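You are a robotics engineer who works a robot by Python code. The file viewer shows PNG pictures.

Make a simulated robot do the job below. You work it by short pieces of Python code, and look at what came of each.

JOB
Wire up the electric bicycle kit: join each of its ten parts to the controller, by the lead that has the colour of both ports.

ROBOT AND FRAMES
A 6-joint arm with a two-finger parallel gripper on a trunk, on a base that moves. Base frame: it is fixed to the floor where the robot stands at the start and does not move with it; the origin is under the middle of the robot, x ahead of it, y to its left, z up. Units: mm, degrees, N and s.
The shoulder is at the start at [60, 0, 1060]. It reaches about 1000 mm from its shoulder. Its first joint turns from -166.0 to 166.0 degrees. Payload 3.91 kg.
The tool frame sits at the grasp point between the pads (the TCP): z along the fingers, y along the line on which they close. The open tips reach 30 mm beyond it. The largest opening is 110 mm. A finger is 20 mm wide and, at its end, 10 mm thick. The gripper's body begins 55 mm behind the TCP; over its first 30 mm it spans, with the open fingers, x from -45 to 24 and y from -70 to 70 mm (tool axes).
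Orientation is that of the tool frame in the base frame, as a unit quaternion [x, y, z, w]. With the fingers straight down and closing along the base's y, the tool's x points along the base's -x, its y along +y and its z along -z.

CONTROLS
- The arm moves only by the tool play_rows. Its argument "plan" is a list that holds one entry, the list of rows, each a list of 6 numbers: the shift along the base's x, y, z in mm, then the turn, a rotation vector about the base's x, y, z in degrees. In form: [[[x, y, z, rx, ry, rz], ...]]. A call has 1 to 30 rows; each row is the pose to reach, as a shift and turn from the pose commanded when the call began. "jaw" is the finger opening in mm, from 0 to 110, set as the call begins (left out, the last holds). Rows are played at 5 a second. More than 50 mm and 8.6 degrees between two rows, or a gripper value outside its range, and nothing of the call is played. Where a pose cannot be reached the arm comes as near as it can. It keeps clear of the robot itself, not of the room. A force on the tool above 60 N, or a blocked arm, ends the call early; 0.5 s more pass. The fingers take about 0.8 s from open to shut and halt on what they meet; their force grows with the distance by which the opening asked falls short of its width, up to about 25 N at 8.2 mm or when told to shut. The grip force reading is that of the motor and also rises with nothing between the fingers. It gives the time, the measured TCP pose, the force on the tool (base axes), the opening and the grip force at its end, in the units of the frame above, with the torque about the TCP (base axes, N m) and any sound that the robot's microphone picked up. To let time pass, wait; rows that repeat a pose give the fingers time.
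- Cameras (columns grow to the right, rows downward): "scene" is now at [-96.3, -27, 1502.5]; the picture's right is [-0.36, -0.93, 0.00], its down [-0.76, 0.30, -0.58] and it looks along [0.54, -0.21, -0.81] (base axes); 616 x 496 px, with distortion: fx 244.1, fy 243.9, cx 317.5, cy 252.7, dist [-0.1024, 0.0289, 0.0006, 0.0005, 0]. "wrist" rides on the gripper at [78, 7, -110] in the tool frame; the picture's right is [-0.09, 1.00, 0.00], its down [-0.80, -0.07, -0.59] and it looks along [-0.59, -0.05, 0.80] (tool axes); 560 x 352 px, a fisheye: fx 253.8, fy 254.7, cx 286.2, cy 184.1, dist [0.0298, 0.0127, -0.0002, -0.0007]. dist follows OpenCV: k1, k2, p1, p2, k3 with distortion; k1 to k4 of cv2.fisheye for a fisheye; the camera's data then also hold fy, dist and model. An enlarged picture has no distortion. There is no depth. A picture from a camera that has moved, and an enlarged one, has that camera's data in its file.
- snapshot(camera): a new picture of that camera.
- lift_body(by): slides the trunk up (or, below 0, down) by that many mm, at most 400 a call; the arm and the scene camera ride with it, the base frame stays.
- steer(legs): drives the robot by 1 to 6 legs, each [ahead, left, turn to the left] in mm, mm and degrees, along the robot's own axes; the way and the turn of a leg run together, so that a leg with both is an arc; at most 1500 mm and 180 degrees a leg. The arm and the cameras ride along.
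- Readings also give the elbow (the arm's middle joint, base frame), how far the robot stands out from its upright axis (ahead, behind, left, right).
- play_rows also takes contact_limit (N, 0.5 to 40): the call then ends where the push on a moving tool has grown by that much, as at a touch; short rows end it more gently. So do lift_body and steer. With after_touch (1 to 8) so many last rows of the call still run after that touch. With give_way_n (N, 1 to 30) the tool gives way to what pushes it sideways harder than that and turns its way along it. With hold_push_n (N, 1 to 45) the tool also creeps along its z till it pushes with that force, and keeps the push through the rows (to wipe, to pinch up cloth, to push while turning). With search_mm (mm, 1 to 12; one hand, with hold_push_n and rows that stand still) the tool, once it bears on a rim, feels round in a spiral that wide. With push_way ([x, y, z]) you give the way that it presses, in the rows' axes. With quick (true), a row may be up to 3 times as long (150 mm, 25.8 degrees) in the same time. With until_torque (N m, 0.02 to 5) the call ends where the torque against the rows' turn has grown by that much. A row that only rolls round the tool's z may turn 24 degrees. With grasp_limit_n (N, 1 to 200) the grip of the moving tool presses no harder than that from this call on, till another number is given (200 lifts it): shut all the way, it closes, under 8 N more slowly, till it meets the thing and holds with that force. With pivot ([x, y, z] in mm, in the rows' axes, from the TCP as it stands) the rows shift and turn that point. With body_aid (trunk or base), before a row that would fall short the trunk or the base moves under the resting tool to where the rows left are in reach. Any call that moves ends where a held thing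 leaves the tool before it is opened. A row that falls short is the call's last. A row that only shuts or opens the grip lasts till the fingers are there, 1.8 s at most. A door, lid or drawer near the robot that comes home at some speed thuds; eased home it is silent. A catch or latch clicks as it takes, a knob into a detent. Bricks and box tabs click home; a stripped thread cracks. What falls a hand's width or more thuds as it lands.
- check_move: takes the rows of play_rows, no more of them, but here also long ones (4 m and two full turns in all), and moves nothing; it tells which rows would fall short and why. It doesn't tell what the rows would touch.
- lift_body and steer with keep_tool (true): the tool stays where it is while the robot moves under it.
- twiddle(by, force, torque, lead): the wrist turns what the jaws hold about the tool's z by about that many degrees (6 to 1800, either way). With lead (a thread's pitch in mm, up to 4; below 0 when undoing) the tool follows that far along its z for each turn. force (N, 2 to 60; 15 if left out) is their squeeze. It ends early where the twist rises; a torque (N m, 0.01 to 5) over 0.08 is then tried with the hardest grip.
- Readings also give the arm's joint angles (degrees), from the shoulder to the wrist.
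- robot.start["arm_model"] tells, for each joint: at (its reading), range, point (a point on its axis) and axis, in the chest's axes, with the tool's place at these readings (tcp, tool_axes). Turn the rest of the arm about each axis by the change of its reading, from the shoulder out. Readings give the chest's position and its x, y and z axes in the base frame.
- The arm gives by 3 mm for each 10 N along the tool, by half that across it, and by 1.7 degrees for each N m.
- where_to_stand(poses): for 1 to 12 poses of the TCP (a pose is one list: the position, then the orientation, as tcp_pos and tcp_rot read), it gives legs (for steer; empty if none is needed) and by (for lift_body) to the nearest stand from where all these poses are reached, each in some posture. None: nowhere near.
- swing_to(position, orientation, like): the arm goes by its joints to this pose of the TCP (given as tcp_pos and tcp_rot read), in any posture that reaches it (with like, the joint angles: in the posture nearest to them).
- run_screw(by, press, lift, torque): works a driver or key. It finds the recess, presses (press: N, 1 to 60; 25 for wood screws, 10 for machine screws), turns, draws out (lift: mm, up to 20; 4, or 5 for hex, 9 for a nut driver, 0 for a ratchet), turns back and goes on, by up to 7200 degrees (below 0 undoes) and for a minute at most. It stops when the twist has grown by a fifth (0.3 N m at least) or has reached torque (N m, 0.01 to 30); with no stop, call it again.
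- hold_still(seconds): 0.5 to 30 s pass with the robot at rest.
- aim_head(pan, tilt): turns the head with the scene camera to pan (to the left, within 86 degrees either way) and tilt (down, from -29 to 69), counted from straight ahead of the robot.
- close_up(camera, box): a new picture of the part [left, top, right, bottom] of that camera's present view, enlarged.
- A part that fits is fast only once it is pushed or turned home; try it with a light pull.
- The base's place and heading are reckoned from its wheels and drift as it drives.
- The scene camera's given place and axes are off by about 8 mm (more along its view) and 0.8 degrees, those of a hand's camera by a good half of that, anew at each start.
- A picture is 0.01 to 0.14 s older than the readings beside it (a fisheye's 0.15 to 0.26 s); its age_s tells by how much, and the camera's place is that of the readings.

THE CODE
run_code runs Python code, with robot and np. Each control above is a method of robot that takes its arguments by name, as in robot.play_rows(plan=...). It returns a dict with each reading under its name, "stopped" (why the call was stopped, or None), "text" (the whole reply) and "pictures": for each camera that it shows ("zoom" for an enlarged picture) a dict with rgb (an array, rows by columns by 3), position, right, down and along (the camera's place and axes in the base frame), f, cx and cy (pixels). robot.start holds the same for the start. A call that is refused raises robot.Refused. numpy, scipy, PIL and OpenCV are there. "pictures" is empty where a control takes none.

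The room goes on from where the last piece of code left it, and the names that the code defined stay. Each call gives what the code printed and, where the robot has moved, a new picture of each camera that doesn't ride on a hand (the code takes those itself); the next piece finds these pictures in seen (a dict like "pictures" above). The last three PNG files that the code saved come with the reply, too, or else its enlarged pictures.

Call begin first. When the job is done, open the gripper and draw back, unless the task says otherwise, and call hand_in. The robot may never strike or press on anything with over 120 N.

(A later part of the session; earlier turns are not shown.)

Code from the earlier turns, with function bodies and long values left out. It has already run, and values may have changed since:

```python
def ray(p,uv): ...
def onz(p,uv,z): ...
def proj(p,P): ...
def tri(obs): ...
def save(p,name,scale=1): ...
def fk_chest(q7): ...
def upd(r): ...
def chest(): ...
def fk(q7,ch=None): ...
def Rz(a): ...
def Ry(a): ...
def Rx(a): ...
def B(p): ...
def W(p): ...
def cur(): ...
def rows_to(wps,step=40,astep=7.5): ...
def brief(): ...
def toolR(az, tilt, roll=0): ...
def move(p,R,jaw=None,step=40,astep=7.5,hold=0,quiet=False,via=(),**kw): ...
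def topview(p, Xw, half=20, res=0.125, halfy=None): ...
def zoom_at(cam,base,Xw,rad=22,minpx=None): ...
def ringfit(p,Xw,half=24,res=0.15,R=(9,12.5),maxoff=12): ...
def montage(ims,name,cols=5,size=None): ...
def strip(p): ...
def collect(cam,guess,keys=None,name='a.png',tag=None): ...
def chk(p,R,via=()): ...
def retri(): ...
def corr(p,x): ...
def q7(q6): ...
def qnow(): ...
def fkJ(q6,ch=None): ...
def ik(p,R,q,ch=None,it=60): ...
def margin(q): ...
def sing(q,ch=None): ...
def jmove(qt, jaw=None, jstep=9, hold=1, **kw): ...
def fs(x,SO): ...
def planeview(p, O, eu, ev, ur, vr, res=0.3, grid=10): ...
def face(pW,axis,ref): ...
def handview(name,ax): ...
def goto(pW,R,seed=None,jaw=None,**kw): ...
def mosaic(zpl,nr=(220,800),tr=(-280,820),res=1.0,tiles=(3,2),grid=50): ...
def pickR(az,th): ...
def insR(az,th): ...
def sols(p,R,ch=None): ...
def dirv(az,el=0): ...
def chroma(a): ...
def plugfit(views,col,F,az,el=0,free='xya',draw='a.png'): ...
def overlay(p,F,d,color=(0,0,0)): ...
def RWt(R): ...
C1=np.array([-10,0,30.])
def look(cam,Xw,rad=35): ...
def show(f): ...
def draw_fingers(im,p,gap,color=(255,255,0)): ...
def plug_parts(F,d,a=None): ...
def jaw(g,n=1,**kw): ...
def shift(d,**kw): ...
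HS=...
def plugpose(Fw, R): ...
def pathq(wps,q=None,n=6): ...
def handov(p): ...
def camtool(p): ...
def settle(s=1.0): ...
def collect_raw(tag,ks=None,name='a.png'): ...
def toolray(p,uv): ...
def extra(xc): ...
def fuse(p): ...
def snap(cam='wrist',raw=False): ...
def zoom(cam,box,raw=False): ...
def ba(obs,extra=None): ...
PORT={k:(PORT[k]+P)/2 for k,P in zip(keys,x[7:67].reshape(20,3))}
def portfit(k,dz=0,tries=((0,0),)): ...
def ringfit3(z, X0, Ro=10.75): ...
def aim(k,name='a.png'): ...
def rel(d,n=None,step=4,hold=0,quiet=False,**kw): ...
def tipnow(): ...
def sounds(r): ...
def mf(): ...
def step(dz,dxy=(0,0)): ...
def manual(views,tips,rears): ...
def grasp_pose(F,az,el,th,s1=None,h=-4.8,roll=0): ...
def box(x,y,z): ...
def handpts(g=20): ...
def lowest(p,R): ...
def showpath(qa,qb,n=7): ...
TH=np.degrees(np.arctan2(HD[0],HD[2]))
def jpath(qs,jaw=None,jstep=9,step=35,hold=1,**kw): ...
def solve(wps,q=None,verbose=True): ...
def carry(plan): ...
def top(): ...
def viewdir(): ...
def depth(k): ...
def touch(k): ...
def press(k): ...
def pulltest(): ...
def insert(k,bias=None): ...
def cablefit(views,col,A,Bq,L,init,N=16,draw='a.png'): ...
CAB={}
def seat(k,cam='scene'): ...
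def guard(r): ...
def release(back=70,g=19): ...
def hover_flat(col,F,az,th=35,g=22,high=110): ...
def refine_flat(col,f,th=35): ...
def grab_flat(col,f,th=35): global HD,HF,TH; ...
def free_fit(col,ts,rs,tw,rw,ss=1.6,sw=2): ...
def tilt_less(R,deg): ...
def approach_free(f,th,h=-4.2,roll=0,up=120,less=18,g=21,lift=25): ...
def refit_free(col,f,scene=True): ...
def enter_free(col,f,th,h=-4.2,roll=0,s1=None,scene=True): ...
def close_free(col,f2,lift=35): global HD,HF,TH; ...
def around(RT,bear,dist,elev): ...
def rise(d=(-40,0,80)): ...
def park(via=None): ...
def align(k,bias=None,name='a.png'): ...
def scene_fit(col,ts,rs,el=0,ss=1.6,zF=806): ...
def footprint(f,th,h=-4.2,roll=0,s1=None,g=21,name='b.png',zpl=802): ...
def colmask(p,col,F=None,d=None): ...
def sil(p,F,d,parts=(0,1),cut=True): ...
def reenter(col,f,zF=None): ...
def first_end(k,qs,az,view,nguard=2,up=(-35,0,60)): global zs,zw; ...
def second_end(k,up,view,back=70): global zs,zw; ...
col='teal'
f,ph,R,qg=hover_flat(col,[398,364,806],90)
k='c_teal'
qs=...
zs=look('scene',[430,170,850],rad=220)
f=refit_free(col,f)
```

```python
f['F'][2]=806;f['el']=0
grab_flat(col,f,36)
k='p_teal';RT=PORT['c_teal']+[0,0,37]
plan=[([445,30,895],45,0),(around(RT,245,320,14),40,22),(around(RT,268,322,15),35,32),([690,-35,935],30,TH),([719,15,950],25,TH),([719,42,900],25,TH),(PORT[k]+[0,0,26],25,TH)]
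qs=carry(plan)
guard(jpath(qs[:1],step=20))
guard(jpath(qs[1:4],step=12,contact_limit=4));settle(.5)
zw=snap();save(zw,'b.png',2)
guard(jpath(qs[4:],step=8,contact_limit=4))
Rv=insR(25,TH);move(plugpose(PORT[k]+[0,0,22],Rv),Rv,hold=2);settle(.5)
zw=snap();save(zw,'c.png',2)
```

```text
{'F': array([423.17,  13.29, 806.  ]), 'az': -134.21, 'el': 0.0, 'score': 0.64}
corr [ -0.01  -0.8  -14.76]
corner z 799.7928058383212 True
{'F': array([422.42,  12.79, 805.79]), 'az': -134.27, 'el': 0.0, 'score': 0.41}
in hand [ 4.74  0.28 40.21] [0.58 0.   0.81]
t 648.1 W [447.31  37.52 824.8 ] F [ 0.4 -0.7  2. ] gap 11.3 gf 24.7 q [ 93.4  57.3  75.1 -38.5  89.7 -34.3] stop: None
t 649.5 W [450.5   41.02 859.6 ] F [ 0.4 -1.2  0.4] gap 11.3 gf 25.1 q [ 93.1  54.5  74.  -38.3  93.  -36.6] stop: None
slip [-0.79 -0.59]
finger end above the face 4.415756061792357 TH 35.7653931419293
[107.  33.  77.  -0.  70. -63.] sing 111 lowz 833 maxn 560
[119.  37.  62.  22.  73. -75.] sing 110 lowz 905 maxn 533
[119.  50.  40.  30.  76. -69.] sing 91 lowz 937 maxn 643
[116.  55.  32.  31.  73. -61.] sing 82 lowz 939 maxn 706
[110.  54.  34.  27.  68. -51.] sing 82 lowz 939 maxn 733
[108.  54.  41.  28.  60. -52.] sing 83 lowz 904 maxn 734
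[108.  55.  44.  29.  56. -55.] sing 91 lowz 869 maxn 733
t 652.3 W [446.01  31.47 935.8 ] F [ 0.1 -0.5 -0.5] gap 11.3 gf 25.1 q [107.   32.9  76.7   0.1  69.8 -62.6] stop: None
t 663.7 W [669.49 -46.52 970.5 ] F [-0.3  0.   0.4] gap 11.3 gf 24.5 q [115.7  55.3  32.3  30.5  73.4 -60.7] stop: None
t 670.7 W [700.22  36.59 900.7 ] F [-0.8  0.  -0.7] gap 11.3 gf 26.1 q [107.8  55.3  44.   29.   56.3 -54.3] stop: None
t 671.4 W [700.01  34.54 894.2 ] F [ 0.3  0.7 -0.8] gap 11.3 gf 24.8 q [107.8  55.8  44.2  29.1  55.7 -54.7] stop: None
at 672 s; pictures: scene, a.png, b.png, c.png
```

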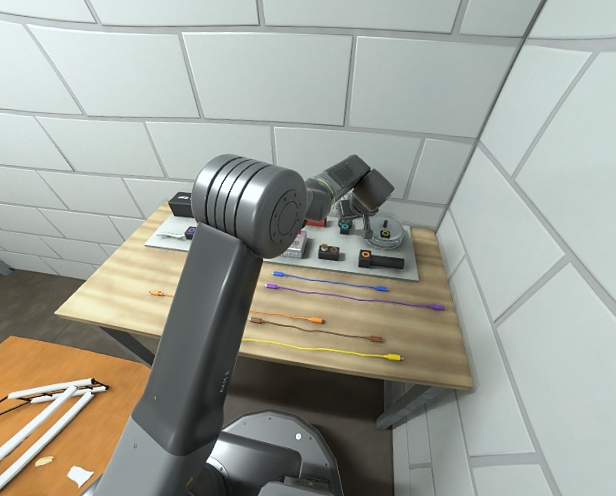

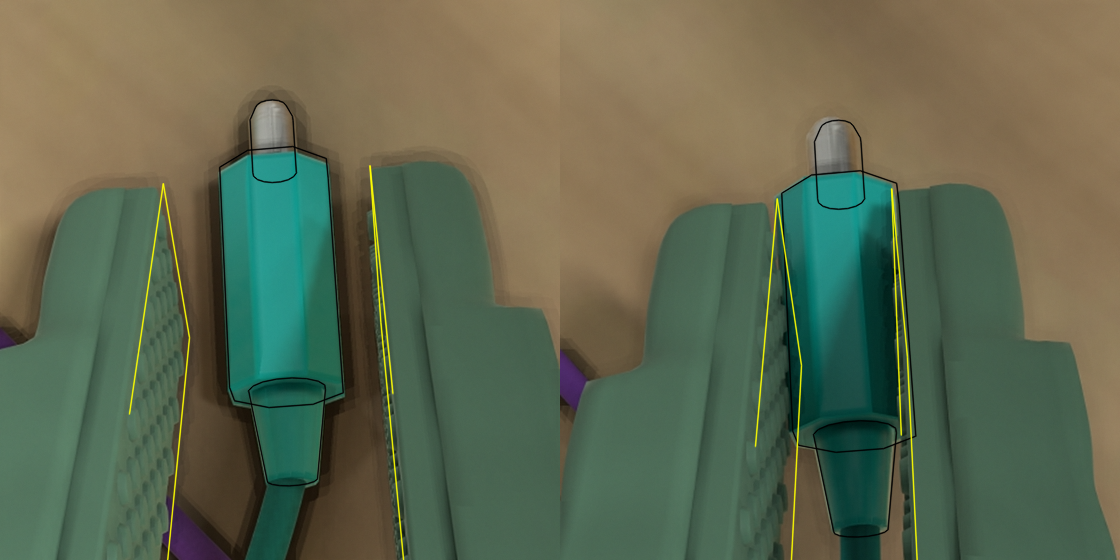

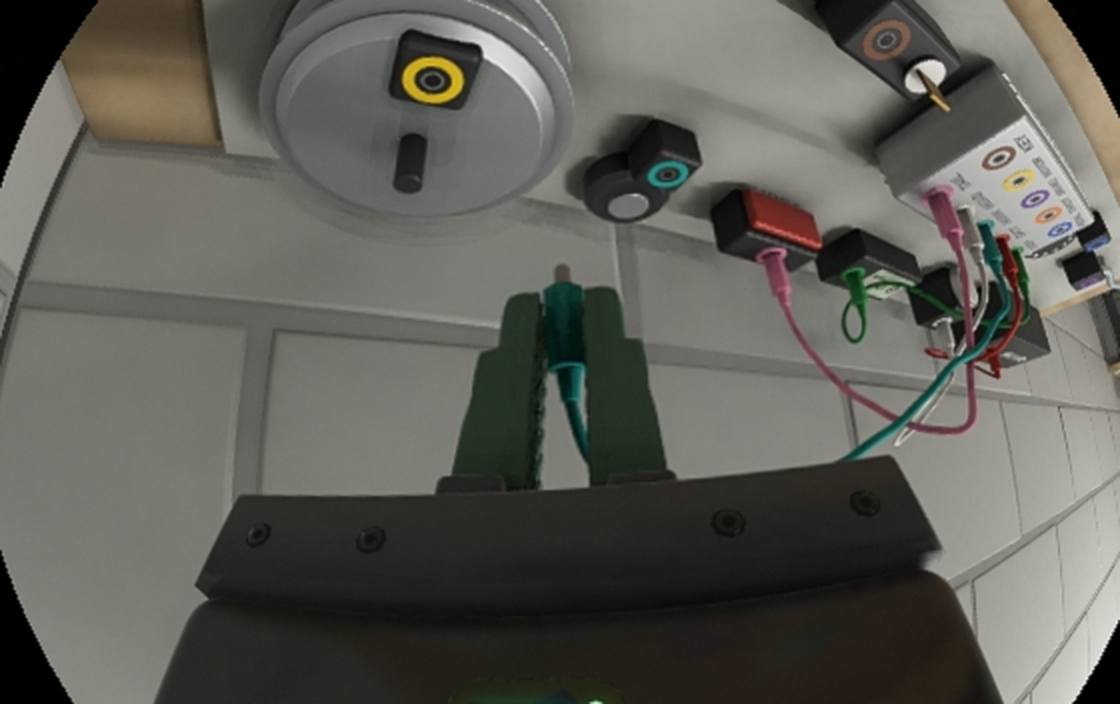

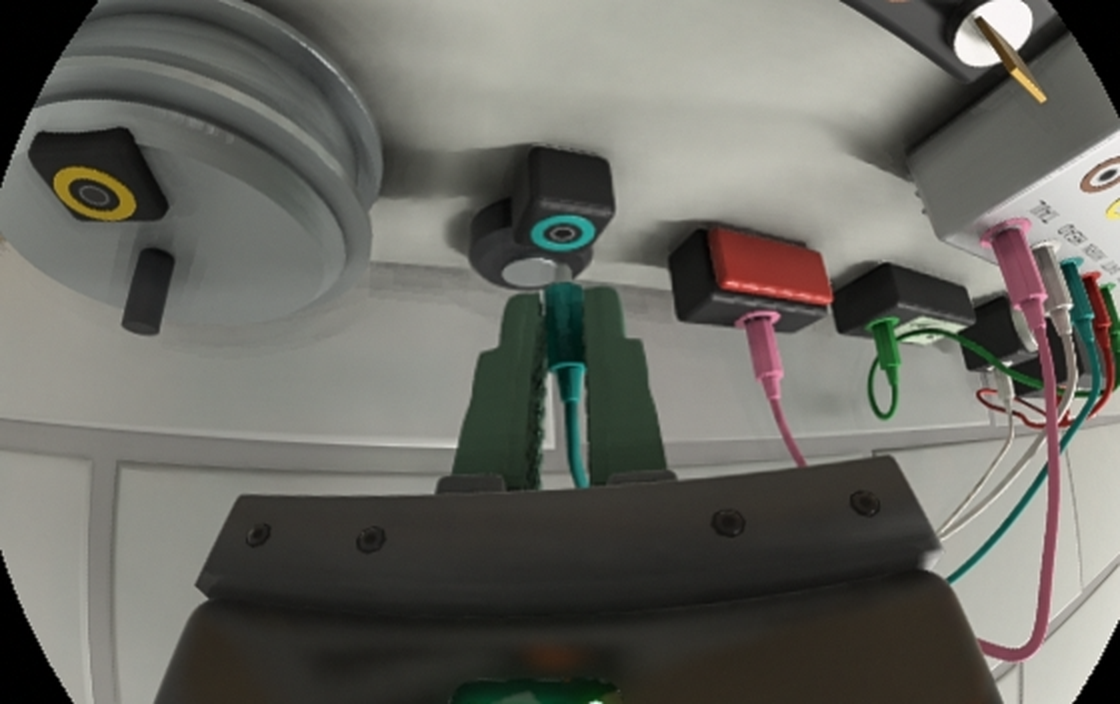

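```python
ok=second_end(k,(-70,-10,50),[650,200,900])
```

```text
port: plane [ 0.44 -0.77  0.  ] 3d [ 1.12 -0.51 -0.44] n 120 | tip-port3d [-1.52 -1.58 13.57] tip-map [-0.4  -2.09 13.13] axis [ 0.  0. -1.]
port: plane [-0.98 -1.69  0.  ] 3d [ 1.25 -0.83 -1.35] n 112 | tip-port3d [-0.61 -0.9   3.64] tip-map [ 0.65 -1.73  2.29] axis [ 0.  0. -1.]
touch: tip [-0.56 -1.05 -4.03] F [1.31 0.37 0.23] stopped []
  dz -4 tip [-0.64 -1.33 -3.85] F [-0.    1.27  6.92] []
  dz -1.6 tip [ 0.32  0.   -4.16] F [-0.51  1.75  8.82] []
  dz -1.6 tip [ 0.25 -0.07 -4.7 ] F [-0.64  1.51 10.75] []
  dz -1.6 tip [-0.52 -0.04 -6.51] F [-0.9  1.3 12.3] []
  dz -1.6 tip [ 1.21  0.23 -9.36] F [0.04 1.31 8.8 ] ['heard: snap']
  dz -1.6 tip [ 1.22  0.2  -9.62] F [-0.28  1.77 11.37] []
  dz 5.1 tip [ 1.16  0.19 -9.65] F [0.59 0.97 4.14] []
  dz 2 tip [ 1.15  0.25 -9.64] F [ 1.07  0.43 -1.89] []
  dz 1.0 tip [ 1.08  0.05 -9.71] F [ 0.72 -0.1  -3.59] []
  dz -1.0 tip [ 1.08  0.05 -9.71] F [ 0.1  -0.23 -3.73] []
holds
final tip [  0.42  -0.76 -10.03]
t 689.5 W [700.17  36.87 874.5 ] F [-0.4 -0.2  0.3] gap 19.7 gf 0.0 q [107.6  57.   45.2  29.5  53.7 -55.8] stop: None
t 693.0 W [663.92  18.05 929.  ] F [ 0.1 -0.1 -0.2] gap 19.7 gf 0.1 q [110.1  50.2  48.9  29.4  57.6 -56.5] stop: None
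t 697.0 W [593.49   8.65 978.6 ] F [ 0.1  0.7 -0.3] gap 19.7 gf 0.1 q [113.5  40.2  58.1  30.4  60.  -59.6] stop: None
t 703.2 W [ 328.    560.66 1080.3 ] F [ 0.3 -0.7 -0.2] gap 19.7 gf 0.0 q [40.1 20.7 70.2 -0.4 88.8 48.9] stop: None
at 704 s; pictures: scene, a.png, b.png, c.png
```

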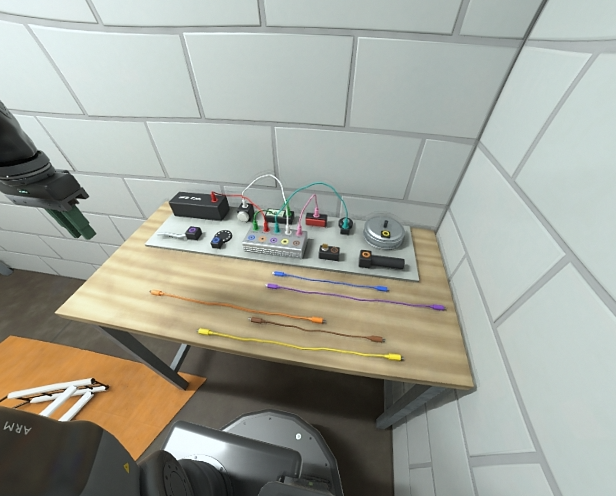

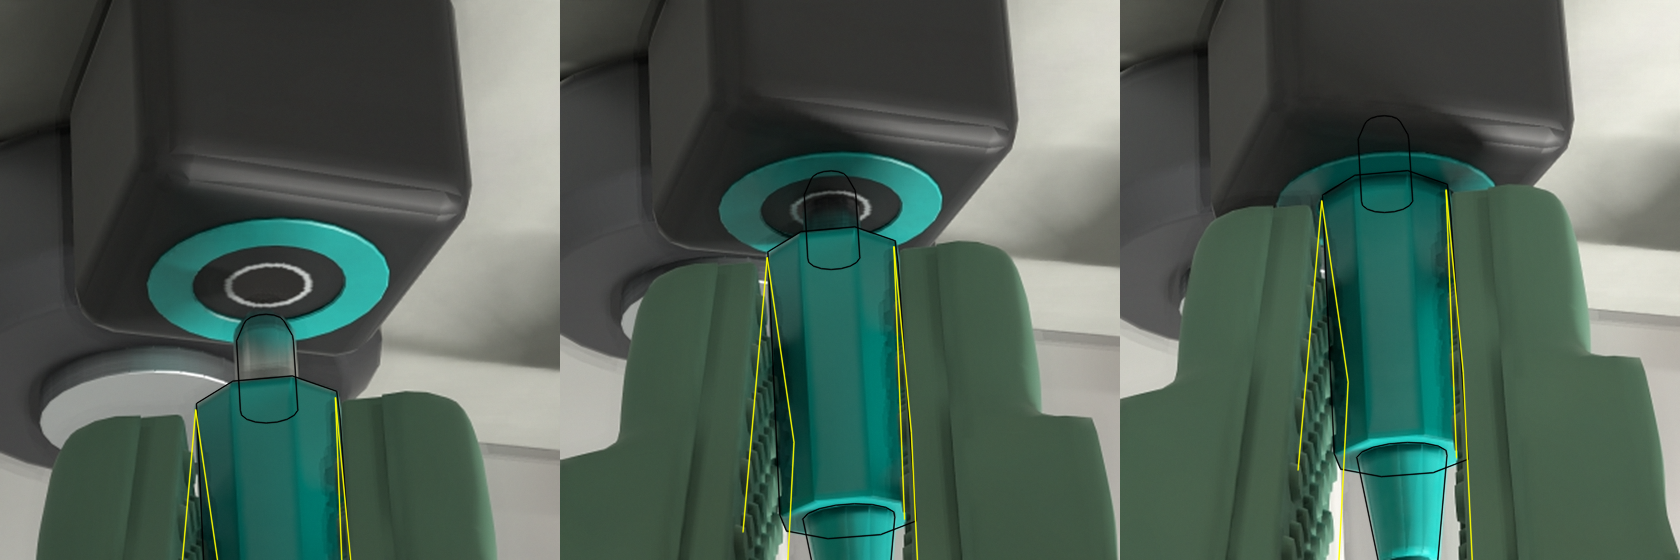

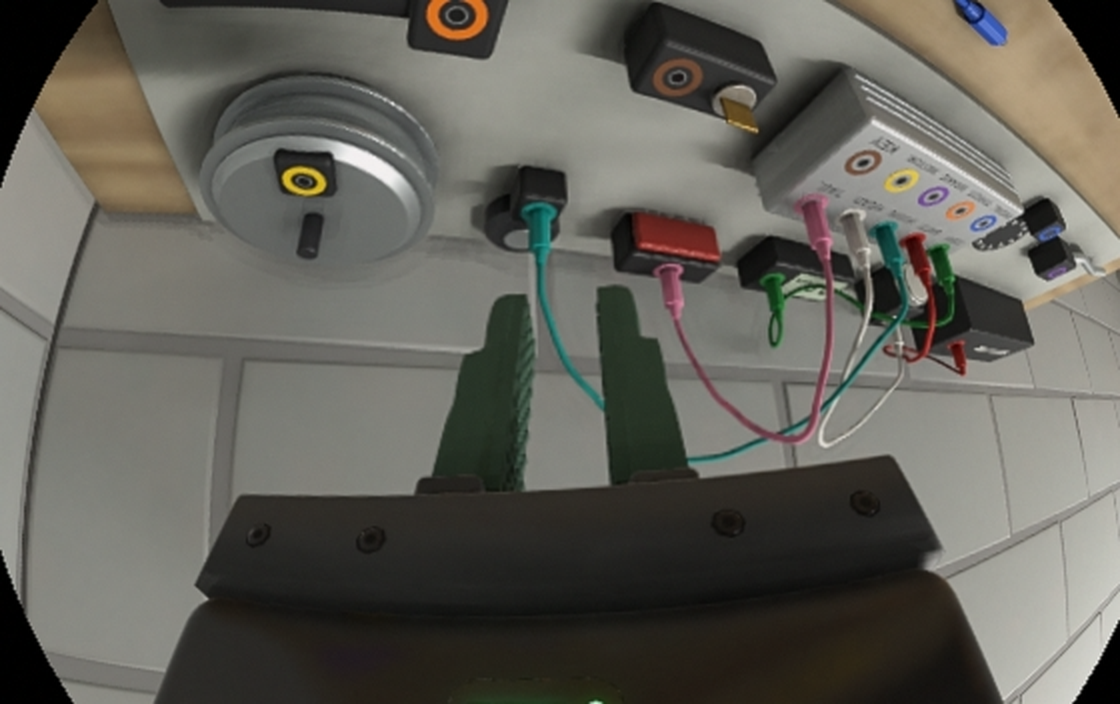

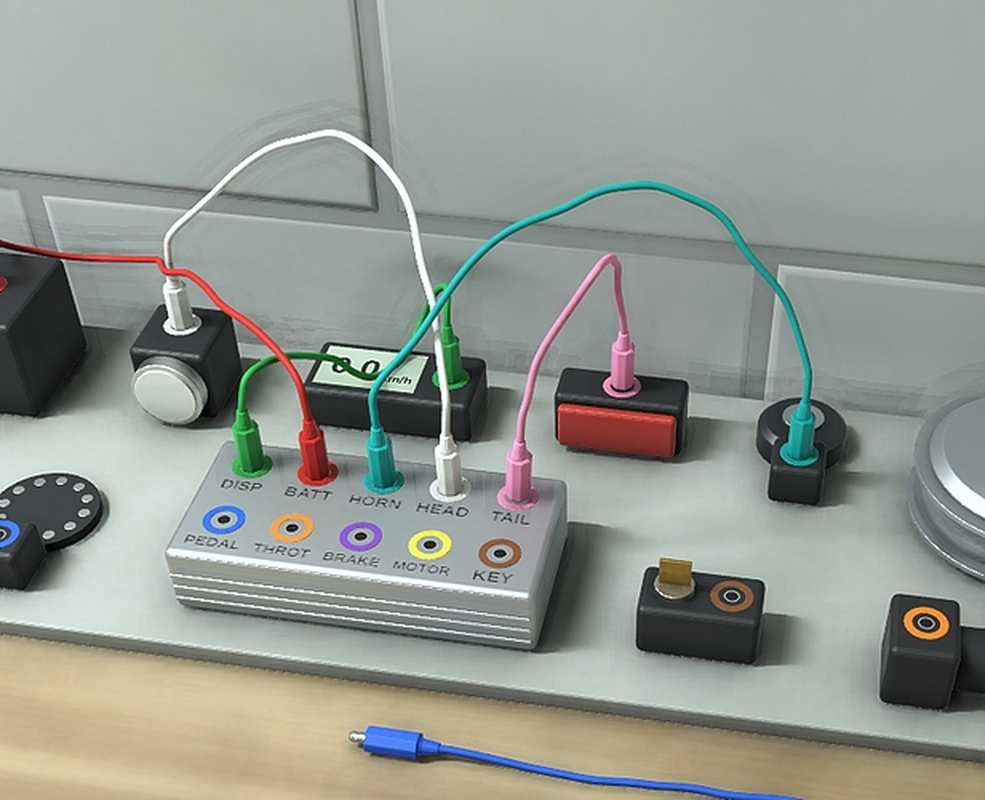

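```python
k='c_pink';col='pink';TH=35.;HD=np.array([np.sin(np.radians(TH)),0,np.cos(np.radians(TH))]);HF=np.array([5.2,-.4,40.2])
Rv=insR(45,TH);pg=plugpose(PORT[k],Rv);zt=RWt(Rv)[:,2]
qs=solve([([480,250,1050],insR(30,20)),(pg-zt*110,Rv),(pg-zt*45,Rv)])
jpath(qs[:2],jaw=22);guard(jpath(qs[2:],step=8,contact_limit=4));settle(.5)
z=look('wrist',PORT[k]+[0,0,14],rad=26)
X,n,E=ringfit3(z,PORT[k]);print(X-PORT[k],n)
im=z['rgb'].copy();montage([im,seat('c_white','wrist')[1]['rgb']],'a.png')
```

```text
[ 86.  19.  78.  10.  66. -29.] sing 103 lowz 1018 maxn 511
[105.  37.  64.  34.  65. -71.] sing 103 lowz 948 maxn 612
[102.  42.  64.  35.  59. -72.] sing 104 lowz 895 maxn 638
t 708.4 W [575.41 129.96 978.2 ] F [-0.4  0.   0.4] gap 22.1 gf 0.1 q [105.1  36.4  64.1  33.6  64.8 -71.3] stop: None
t 711.4 W [604.44 156.27 925.4 ] F [0.  0.  0.5] gap 22.1 gf 0.1 q [102.   41.8  64.   34.5  58.7 -71.8] stop: None
[0.84 0.02 0.06] 98
at 712 s; pictures: scene, a.png
```

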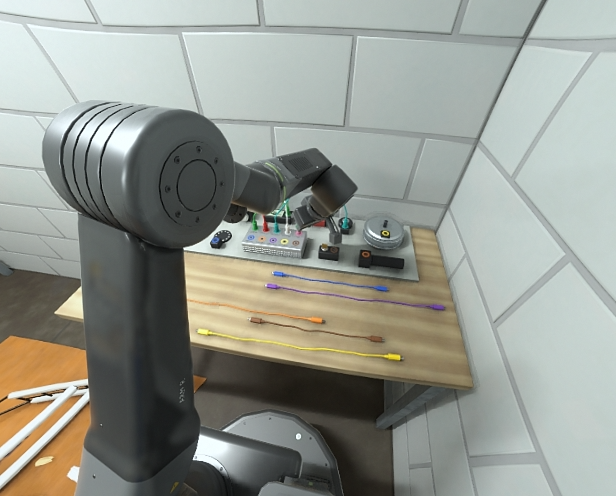

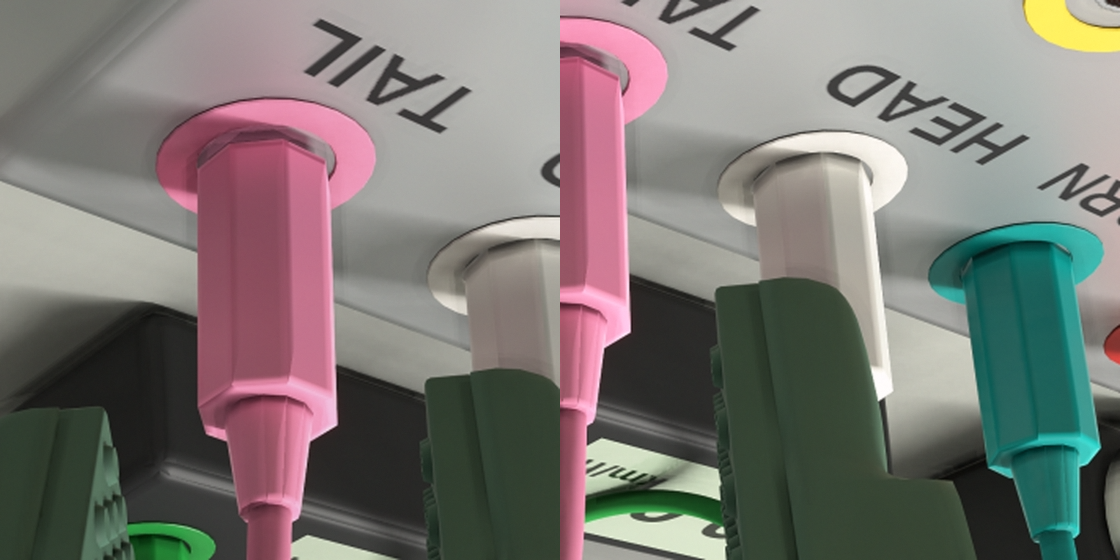

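```python
pt,Rt=z['tcp'];d=X+[0,0,1.0]-W(pt+Rt@HF);print(d)
guard(rel(d,step=3,contact_limit=4,hold=1));settle(.5)
z0=look('wrist',PORT[k]+[0,0,8],rad=26);im0=handov(z0)
jaw(0,3);print(mf())
print(tipnow()-PORT[k])
for i in range(8):
    r=step(-1.6)
    if mf()[2]>14: break
ok=pulltest()
z1=look('wrist',PORT[k]+[0,0,8],rad=26);montage([im0,handov(z1)],'a.png')
```

```text
[ 19.55  18.02 -36.05]
t 715.6 W [624.51 174.81 889.  ] F [0.4 0.2 0.6] gap 22.1 gf 0.0 q [ 99.9  45.8  63.1  35.2  55.  -72. ] stop: None
t 717.1 W [624.21 174.9  889.3 ] F [0.5 0.4 0.3] gap 11.3 gf 24.9 q [ 99.9  45.8  63.1  35.2  55.1 -71.9] stop: None
[-0.24  0.06 -0.13]
[ 0.72  1.37 -7.93]
  dz -1.6 tip [ 0.94  1.3  -7.94] F [0.2  0.29 3.57] []
  dz -1.6 tip [ 0.93  1.29 -7.9 ] F [-0.25  0.08  6.05] []
  dz -1.6 tip [ 1.03  1.09 -8.5 ] F [-0.3   0.64  8.93] []
  dz -1.6 tip [  1.06   0.09 -10.  ] F [-0.5   0.91  9.05] []
  dz -1.6 tip [  1.01   0.02 -10.1 ] F [-1.32  1.35 14.23] []
  dz 6.4 tip [  0.89   0.04 -10.07] F [ 0.48 -0.1  -0.13] []
  dz 1.0 tip [ 1.    0.2  -9.97] F [ 0.59 -0.19 -0.1 ] []
  dz 1.0 tip [ 1.47 -0.85 -9.75] F [-0.66  1.21 -2.98] []
  dz -1.0 tip [ 1.47 -0.86 -9.62] F [-1.21  1.62 -1.5 ] []
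holds
at 728 s; pictures: scene, a.png
```

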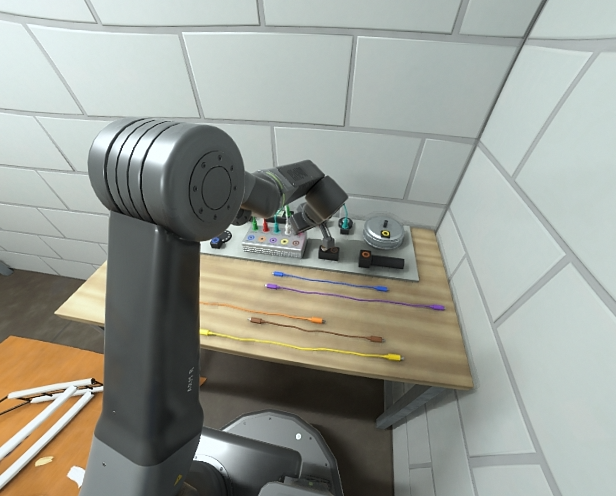

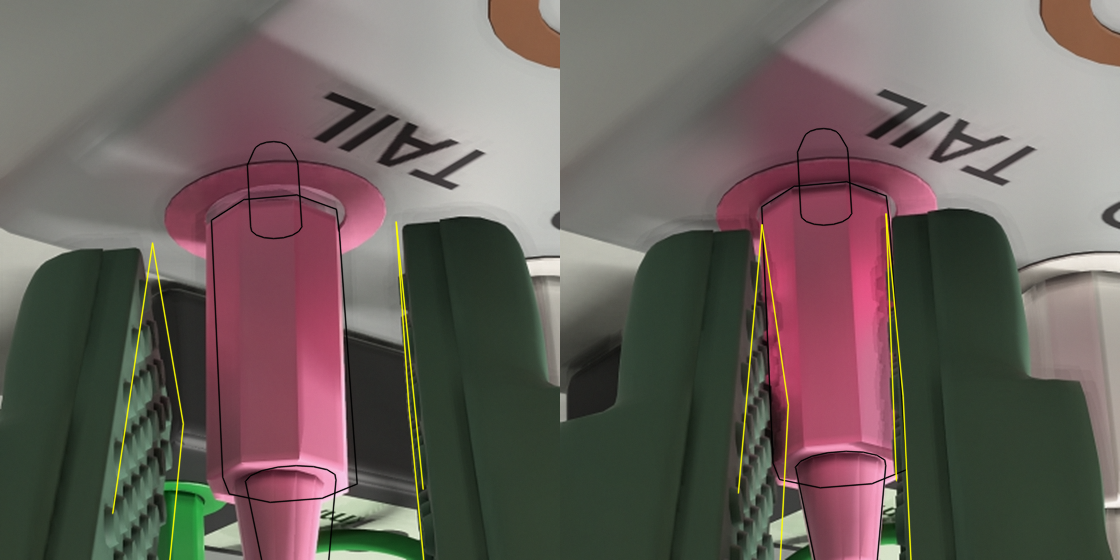

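```python
release();settle(.5)
ims=[seat(k_,'wrist')[1]['rgb'] for k_ in ('c_pink','p_pink','p_teal')];montage(ims,'a.png')
rise((-40,-20,60))
import os,glob
fs_=sorted(glob.glob('*'),key=os.path.getmtime);print(len(fs_),fs_[:12],fs_[-8:])
```

```text
t 729.3 W [624.43 172.79 887.4 ] F [0.  0.7 0.1] gap 19.2 gf 0.1 q [100.   45.9  63.   35.6  55.  -72.4] stop: None
t 732.5 W [595.8 143.4 945. ] F [0.1 0.4 0.1] gap 19.2 gf 0.0 q [103.4  40.   63.7  34.4  61.1 -72. ] stop: None
t 736.4 W [ 556.78  123.59 1005.1 ] F [-0.6  0.1  0.2] gap 19.2 gf 0.0 q [106.5  33.1  65.   33.5  67.5 -71.3] stop: None
7 ['now.json', 'printed.txt', 'w.png', 'b.png', 'c.png', 'pics', 'a.png'] ['now.json', 'printed.txt', 'w.png', 'b.png', 'c.png', 'pics', 'a.png']
at 736 s; pictures: scene, a.png
```

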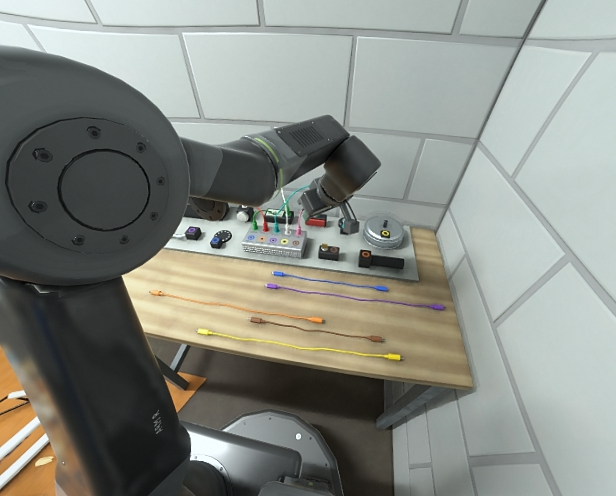

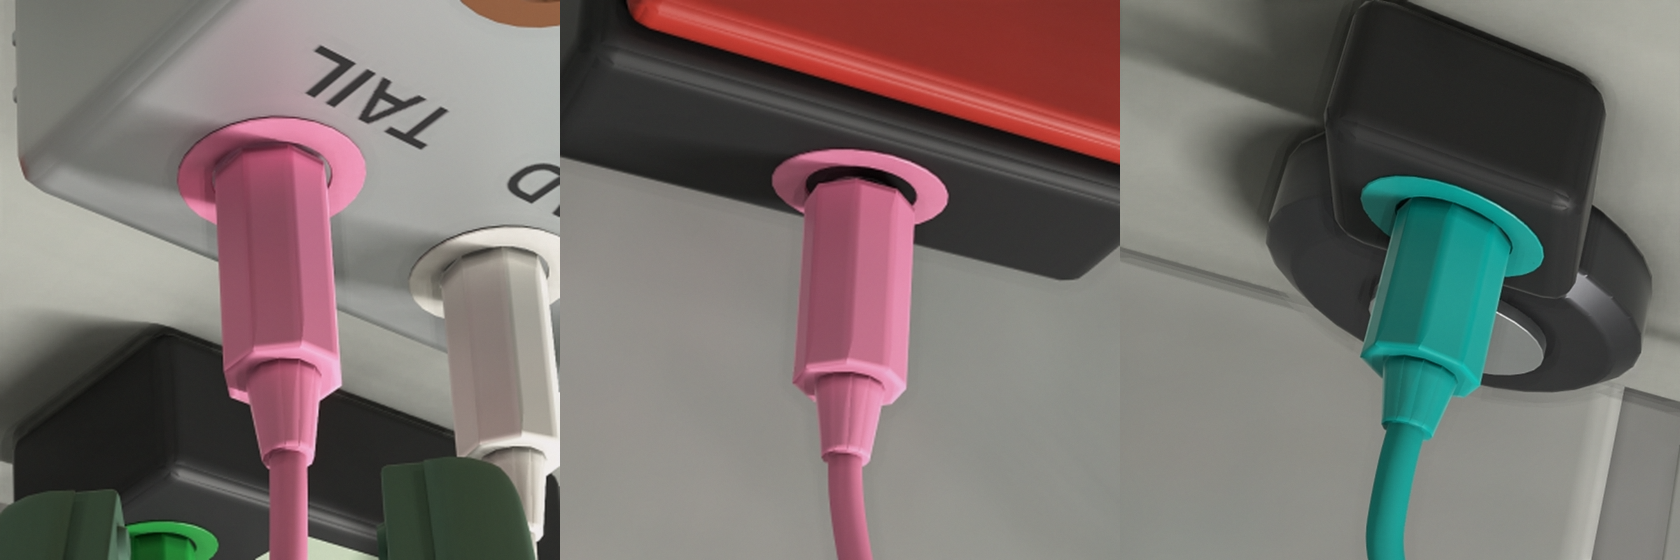

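```python
jpath(solve([([540,110,1030],insR(15,22))],verbose=False));settle(.5)
zw=snap();park()
zs=look('scene',[670,150,920],rad=170)
CAB['pink']=cablefit([zs,zw],'pink',PORT['c_pink']+[0,0,36],PORT['p_pink']+[0,0,37],260,[[640,185,940],[680,160,985],[735,150,935]],draw='a.png')
CAB['teal']=cablefit([zs,zw],'teal',PORT['c_teal']+[0,0,36],PORT['p_teal']+[0,0,36],364,[[636,245,935],[650,190,990],[680,120,995],[715,55,935]],N=22,draw='b.png')
print(CAB['pink'].round(0),CAB['teal'].round(0))
BOX=[((-10,10),(-22,22),(0,30)),((-12,12),(-27,27),(-55,0)),((-23,23),(-56,56),(-103,-55)),((-45,-23),(-28,28),(-96,-60)),((-36,36),(-36,36),(-240,-103)),((36,102),(-8,22),(-148,-110))]
def dense(X): return np.concatenate([np.linspace(a,b,4,endpoint=False) for a,b in zip(X,X[1:])])
def clear(p,R,pts,skipf=False):
    Q=(pts-p)@RWt(R);best=1e9
    for b in BOX[2 if skipf else 0:]:
        lo,hi=np.array(b).T;d=np.maximum(np.maximum(lo-Q,Q-hi),0);inside=np.minimum(Q-lo,hi-Q).min(1)
        best=min(best,np.where(inside>0,-inside,np.linalg.norm(d,axis=1)).min())
    return best
k='p_pink'
for th in (35,50,60):
    hd=np.array([np.sin(np.radians(th)),0,np.cos(np.radians(th))]);up=np.cross([0,1,0],hd);hf=C1+hd*(20*hd[0]+5)+up*6
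    for az in range(-60,81,10):
        R=insR(az,th);pg=PORT[k]-RWt(R)@hf;zt=RWt(R)[:,2]
        print(th,az,[round(min(clear(pg-zt*s_,R,dense(CAB[c_])[8:-8] if c_!='pink' else dense(CAB[c_])[:-6]) for s_ in range(0,130,10))) for c_ in ('pink','teal','white')],end=' | ')
    print()
```

```text
t 738.0 W [ 538.56  112.91 1031.  ] F [ 0.5  0.3 -0.1] gap 19.2 gf 0.0 q [ 99.9  28.1  68.4  10.2  63.7 -28.6] stop: None
t 743.8 W [ 328.41  560.37 1080.7 ] F [ 0.8 -0.1 -0.1] gap 19.2 gf 0.0 q [40.4 21.  69.9  0.1 89.3 48.8] stop: None
[[637. 187. 888.]
 [632. 182. 904.]
 [626. 179. 919.]
 [622. 175. 935.]
 [621. 170. 951.]
 [625. 162. 966.]
 [637. 153. 980.]
 [652. 148. 985.]
 [667. 147. 980.]
 [682. 148. 973.]
 [695. 150. 964.]
 [709. 151. 955.]
 [721. 152. 944.]
 [731. 152. 931.]
 [738. 152. 917.]
 [743. 151. 901.]
 [747. 151. 885.]] [[636. 259. 888.]
 [638. 262. 903.]
 [642. 254. 915.]
 [648. 244. 925.]
 [655. 235. 935.]
 [661. 228. 946.]
 [667. 219. 958.]
 [670. 210. 970.]
 [675. 197. 979.]
 [685. 178. 987.]
 [695. 164. 992.]
 [704. 150. 994.]
 [707. 133. 995.]
 [703. 117. 994.]
 [697.  99. 987.]
 [690.  78. 970.]
 [692.  68. 957.]
 [702.  64. 945.]
 [713.  61. 934.]
 [720.  56. 920.]
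 [723.  50. 906.]
 [722.  46. 890.]
 [719.  45. 874.]]
35 -60 [5, -18, -13] | 35 -50 [1, -19, -8] | 35 -40 [-4, -21, -8] | 35 -30 [-10, -22, -9] | 35 -20 [-21, -20, 0] | 35 -10 [-21, -20, 7] | 35 0 [-25, -10, 21] | 35 10 [-22, -6, 35] | 35 20 [-21, -12, 49] | 35 30 [-14, -22, 61] | 35 40 [-5, -21, 69] | 35 50 [1, -20, 76] | 35 60 [6, -21, 85] | 35 70 [10, -22, 95] | 35 80 [15, -14, 106] | 
50 -60 [21, -21, -31] | 50 -50 [14, -21, -26] | 50 -40 [1, -20, -33] | 50 -30 [-11, -22, -23] | 50 -20 [-22, -16, -19] | 50 -10 [-26, -4, -3] | 50 0 [-27, 10, 17] | 50 10 [-21, 16, 34] | 50 20 [-7, 2, 49] | 50 30 [5, -8, 61] | 50 40 [9, -16, 70] | 50 50 [15, -22, 82] | 50 60 [22, -21, 95] | 50 70 [27, -21, 108] | 50 80 [28, -21, 121] | 
60 -60 [21, -19, -11] | 60 -50 [6, -20, -20] | 60 -40 [-5, -21, -24] | 60 -30 [-17, -20, -24] | 60 -20 [-21, -10, -21] | 60 -10 [-23, 5, -3] | 60 0 [-21, 22, 17] | 60 10 [-13, 28, 34] | 60 20 [3, 16, 49] | 60 30 [21, 4, 62] | 60 40 [24, -6, 74] | 60 50 [29, -15, 88] | 60 60 [30, -22, 102] | 60 70 [31, -20, 116] | 60 80 [31, -20, 125] |
at 744 s; pictures: scene, a.png, b.png
```

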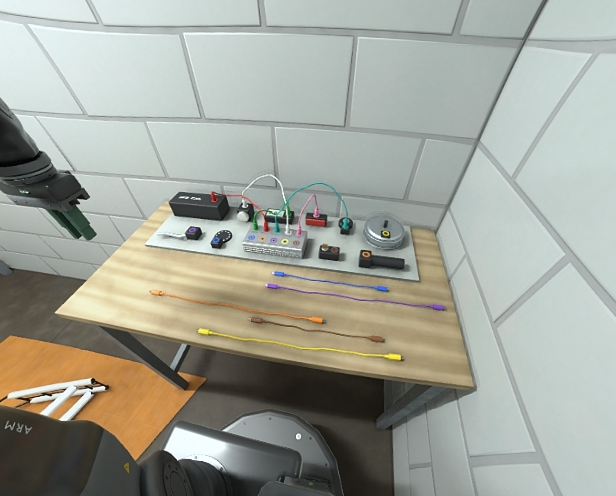

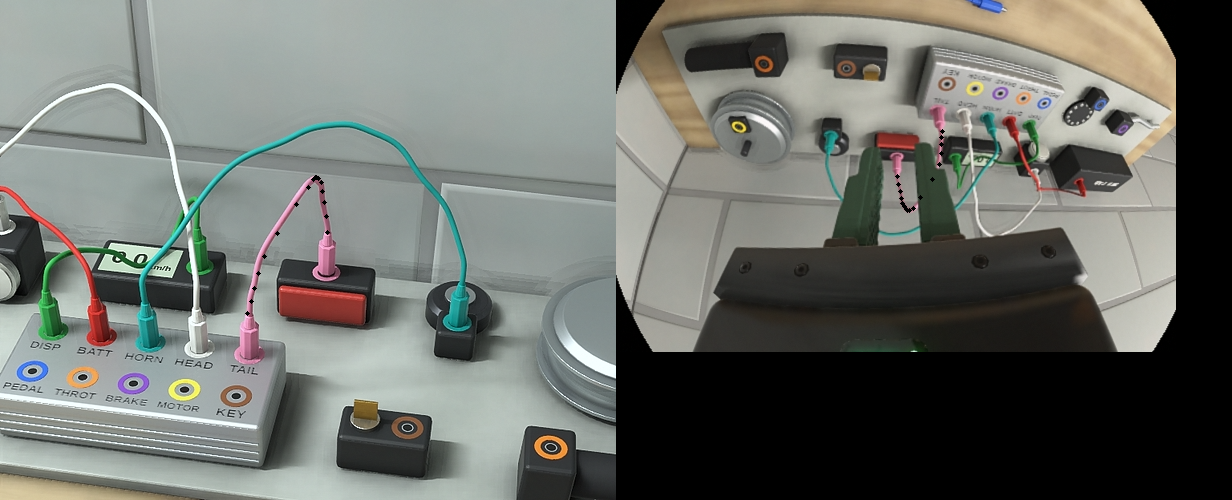

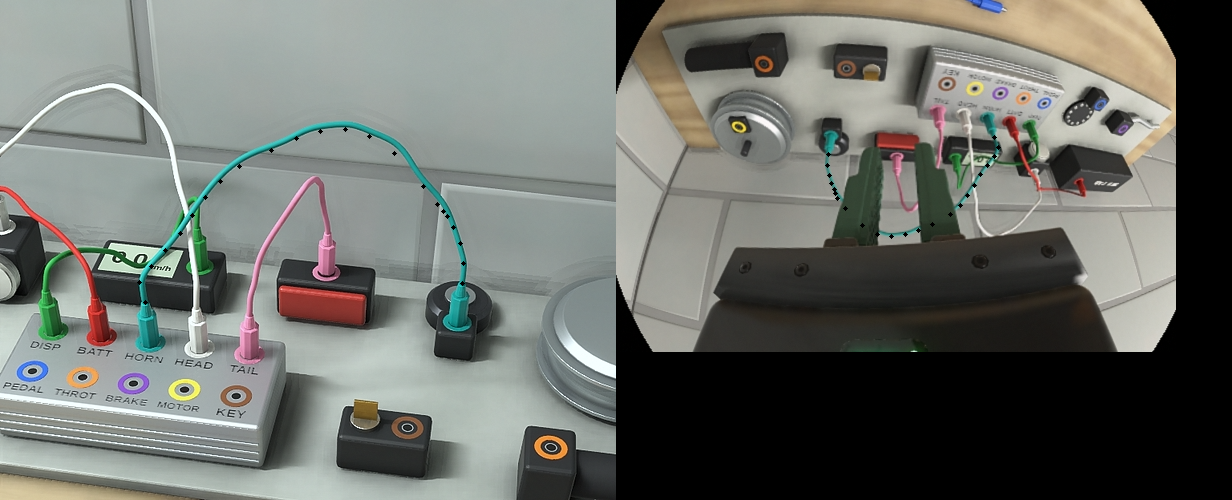

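```python
zk=look('scene',[593,95,855],rad=40);save(zk,'a.png')
zw2=zw
print(W(tri([(zs,[366,402]),(zw,[256,79])])[0]))
KEY=np.array([[593,t,z_] for t in (88,98,108) for z_ in (850,860,872)]+[[n,t,845] for n in (575,593,611) for t in (45,65,85,105,118)],float)
PL=np.array([PORT[k_]+[0,0,z_] for k_ in ('c_pink','c_white','p_teal','p_green') for z_ in (0,12,24,36)]+[[655,168,852],[570,168,852],[610,168,852]])
def regrip_pose(k,az,th,roll,e=5):
    R=toolR(az,th,roll);zt=RWt(R)[:,2];xt=RWt(R)[:,0]*(1 if roll==0 else -1)
    v=np.array([zt[0],zt[1],0]);v/=np.linalg.norm(v)
    c1=PORT[k]+[0,0,20*np.sin(np.radians(th))+e]+v*6
    return c1-zt*30+xt*10,R
for roll,th in ((0,50),(0,55),(180,55),(180,62),(180,70)):
    for az in (15,20,25,30,35,40):
        pg,R=regrip_pose(k,az,th,roll);zt=RWt(R)[:,2]
        q,ok=ik(B(pg),R,[100,55,50,40,40,-60+roll])
        print(roll,th,az,[round(min(clear(pg-zt*s_,R,P) for s_ in range(0,130,10))) for P in (dense(CAB['pink'])[:-6],dense(CAB['teal']),KEY,PL)],q.round(0),ok)
```

```text
[591.7   97.   863.91]
0 50 15 [-13, 9, 10, 19] [ 99.  52.  58.  41.  29. -54.] True
0 50 20 [-7, 2, 6, 21] [100.  53.  56.  45.  34. -61.] True
0 50 25 [-1, -4, 6, 25] [102.  54.  54.  47.  39. -66.] True
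0 50 30 [5, -8, 7, 32] [103.  55.  51.  49.  45. -70.] True
0 50 35 [7, -12, 17, 28] [104.  57.  48.  50.  50. -74.] True
0 50 40 [9, -16, 28, 26] [105.  58.  44.  50.  55. -77.] True
0 55 15 [-9, 15, 3, 13] [100.  52.  60.  54.  26. -67.] True
0 55 20 [-1, 9, -2, 17] [102.  53.  58.  56.  32. -72.] True
0 55 25 [6, 3, -2, 23] [103.  54.  55.  57.  38. -76.] True
0 55 30 [13, -2, 1, 28] [104.  55.  52.  58.  43. -79.] True
0 55 35 [15, -6, 13, 22] [105.  57.  49.  58.  49. -81.] True
0 55 40 [16, -11, 13, 20] [106.  58.  46.  57.  55. -83.] True
180 55 15 [-9, 15, 38, 13] [100.  52.  60.  54.  26. 113.] True
180 55 20 [-1, 9, 38, 17] [102.  53.  58.  56.  32. 108.] True
180 55 25 [6, 3, 37, 23] [103.  54.  55.  57.  38. 104.] True
180 55 30 [15, -2, 37, 28] [104.  55.  52.  58.  43. 101.] True
180 55 35 [23, -6, 40, 22] [105.  57.  49.  57.  49.  99.] True
180 55 40 [27, -11, 44, 20] [106.  58.  46.  57.  55.  97.] True
180 62 15 [-3, 25, 22, 7] [103.  52.  62.  75.  26.  92.] True
180 62 20 [5, 19, 22, 15] [104.  53.  60.  74.  32.  91.] True
180 62 25 [15, 13, 21, 23] [105.  55.  57.  72.  37.  90.] True
180 62 30 [24, 7, 22, 24] [106.  56.  54.  70.  43.  89.] True
180 62 35 [29, 0, 25, 16] [107.  58.  51.  69.  49.  89.] True
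180 62 40 [30, -5, 31, 11] [108.  59.  48.  67.  55.  88.] True
180 70 15 [1, 33, 2, 7] [106.  54.  64.  99.  30.  68.] True
180 70 20 [10, 26, 2, 15] [107.  55.  62.  93.  35.  72.] True
180 70 25 [19, 20, 1, 21] [108.  56.  59.  89.  40.  74.] True
180 70 30 [28, 14, 3, 22] [109.  58.  56.  85.  46.  76.] True
180 70 35 [33, 8, 9, 14] [109.  59.  53.  82.  51.  77.] True
180 70 40 [33, 1, 18, 7] [110.  61.  49.  79.  57.  79.] True
at 744 s; pictures: a.png
```

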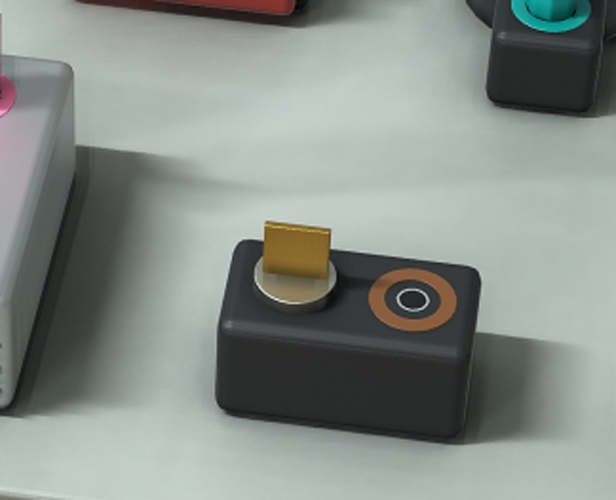

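```python
pg,Rv=regrip_pose(k,25,62,180);zt=RWt(Rv)[:,2];vd=np.array([zt[0],zt[1],0])/np.hypot(*zt[:2]);pg=pg+vd*2
HF=RWt(Rv).T@(PORT[k]-pg);HD=RWt(Rv).T@np.array([0,0,-1.]);print(HF,HD)
qg,ok=ik(B(pg),Rv,[105,55,57,72,37,90]);pts=fkJ(qg)[3];print(W(pts).round(0))
a4=(pts[3]-pts[2]);ax=fkJ(qg)[2][3:,3]/200;fe=pts[3]+ax*((pts[4]-pts[3])@ax);print('forearm end',W(fe))
q1,ok=ik(B(pg-zt*170),Rv,qg);print(q1,ok)
q0,ok=ik(B([470,150,1060]),toolR(25,25,180),[100,20,80,20,60,130]);print(q0,ok)
showpath(qnow(),q0,4);showpath(q0,q1,4)
jpath([q0,q1],jaw=22)
guard(move(pg-zt*40,Rv,step=6,contact_limit=4,hold=1));settle(.5)
zw=snap();save(zw,'b.png',2)
z=look('wrist',PORT[k]+[0,0,8],rad=26);X,n,E=ringfit3(z,PORT[k]);print(X-PORT[k],n);save(z,'a.png')
```

```text
[-13.76  -0.    33.57] [-0.88 -0.    0.47]
[[ -26.  252.  741.]
 [ -26.  252.  921.]
 [ 285.  164. 1210.]
 [ 370.  140. 1121.]
 [ 562.   64.  973.]
 [ 618.   90.  940.]]
forearm end [ 589.15   77.66 1030.  ]
[116.14  37.76  74.27  71.78  47.    84.98] True
[ 99.5   17.55  77.64  15.66  64.68 140.6 ] True
[40. 21. 70.  0. 89. 49.] tcp [ 329.  559. 1080.] low [ 339.  580. 1049.] maxn 374 wrist [ 330.  560. 1215.] sing 119
[60. 20. 73.  5. 81. 79.] tcp [ 415.  445. 1069.] low [ 407.  428. 1036.] maxn 470 wrist [ 408.  427. 1202.] sing 116
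[ 80.  19.  75.  10.  73. 110.] tcp [ 465.  305. 1062.] low [ 449.  307. 1028.] maxn 513 wrist [ 439.  277. 1192.] sing 111
[ 99.  18.  78.  16.  65. 141.] tcp [ 470.  150. 1060.] low [ 464.  171. 1029.] maxn 521 wrist [ 418.  126. 1182.] sing 102
[ 99.  18.  78.  16.  65. 141.] tcp [ 470.  150. 1060.] low [ 464.  171. 1029.] maxn 521 wrist [ 418.  126. 1182.] sing 102
[105.  24.  77.  34.  59. 122.] tcp [ 512.  147. 1018.] low [531. 137. 987.] maxn 545 wrist [ 446.   98. 1125.] sing 99
[111.  31.  75.  53.  53. 104.] tcp [554. 124. 986.] low [578. 117. 958.] maxn 590 wrist [ 467.   66. 1071.] sing 88
[116.  38.  74.  72.  47.  85.] tcp [590.  77. 956.] low [600. 106. 933.] maxn 627 wrist [ 482.   27. 1020.] sing 76
t 751.3 W [589.87  78.09 956.5 ] F [0.5 0.5 0. ] gap 22.2 gf 0.0 q [115.7  37.5  74.5  71.3  46.3  85.5] stop: None
t 757.0 W [693.21 125.61 893.6 ] F [ 0.9  0.3 -0.1] gap 22.2 gf 0.0 q [107.4  50.5  61.7  72.2  39.7  88.7] stop: None
[-0.18 -0.57 -1.01] 97
at 757 s; pictures: scene, b.png, a.png
```

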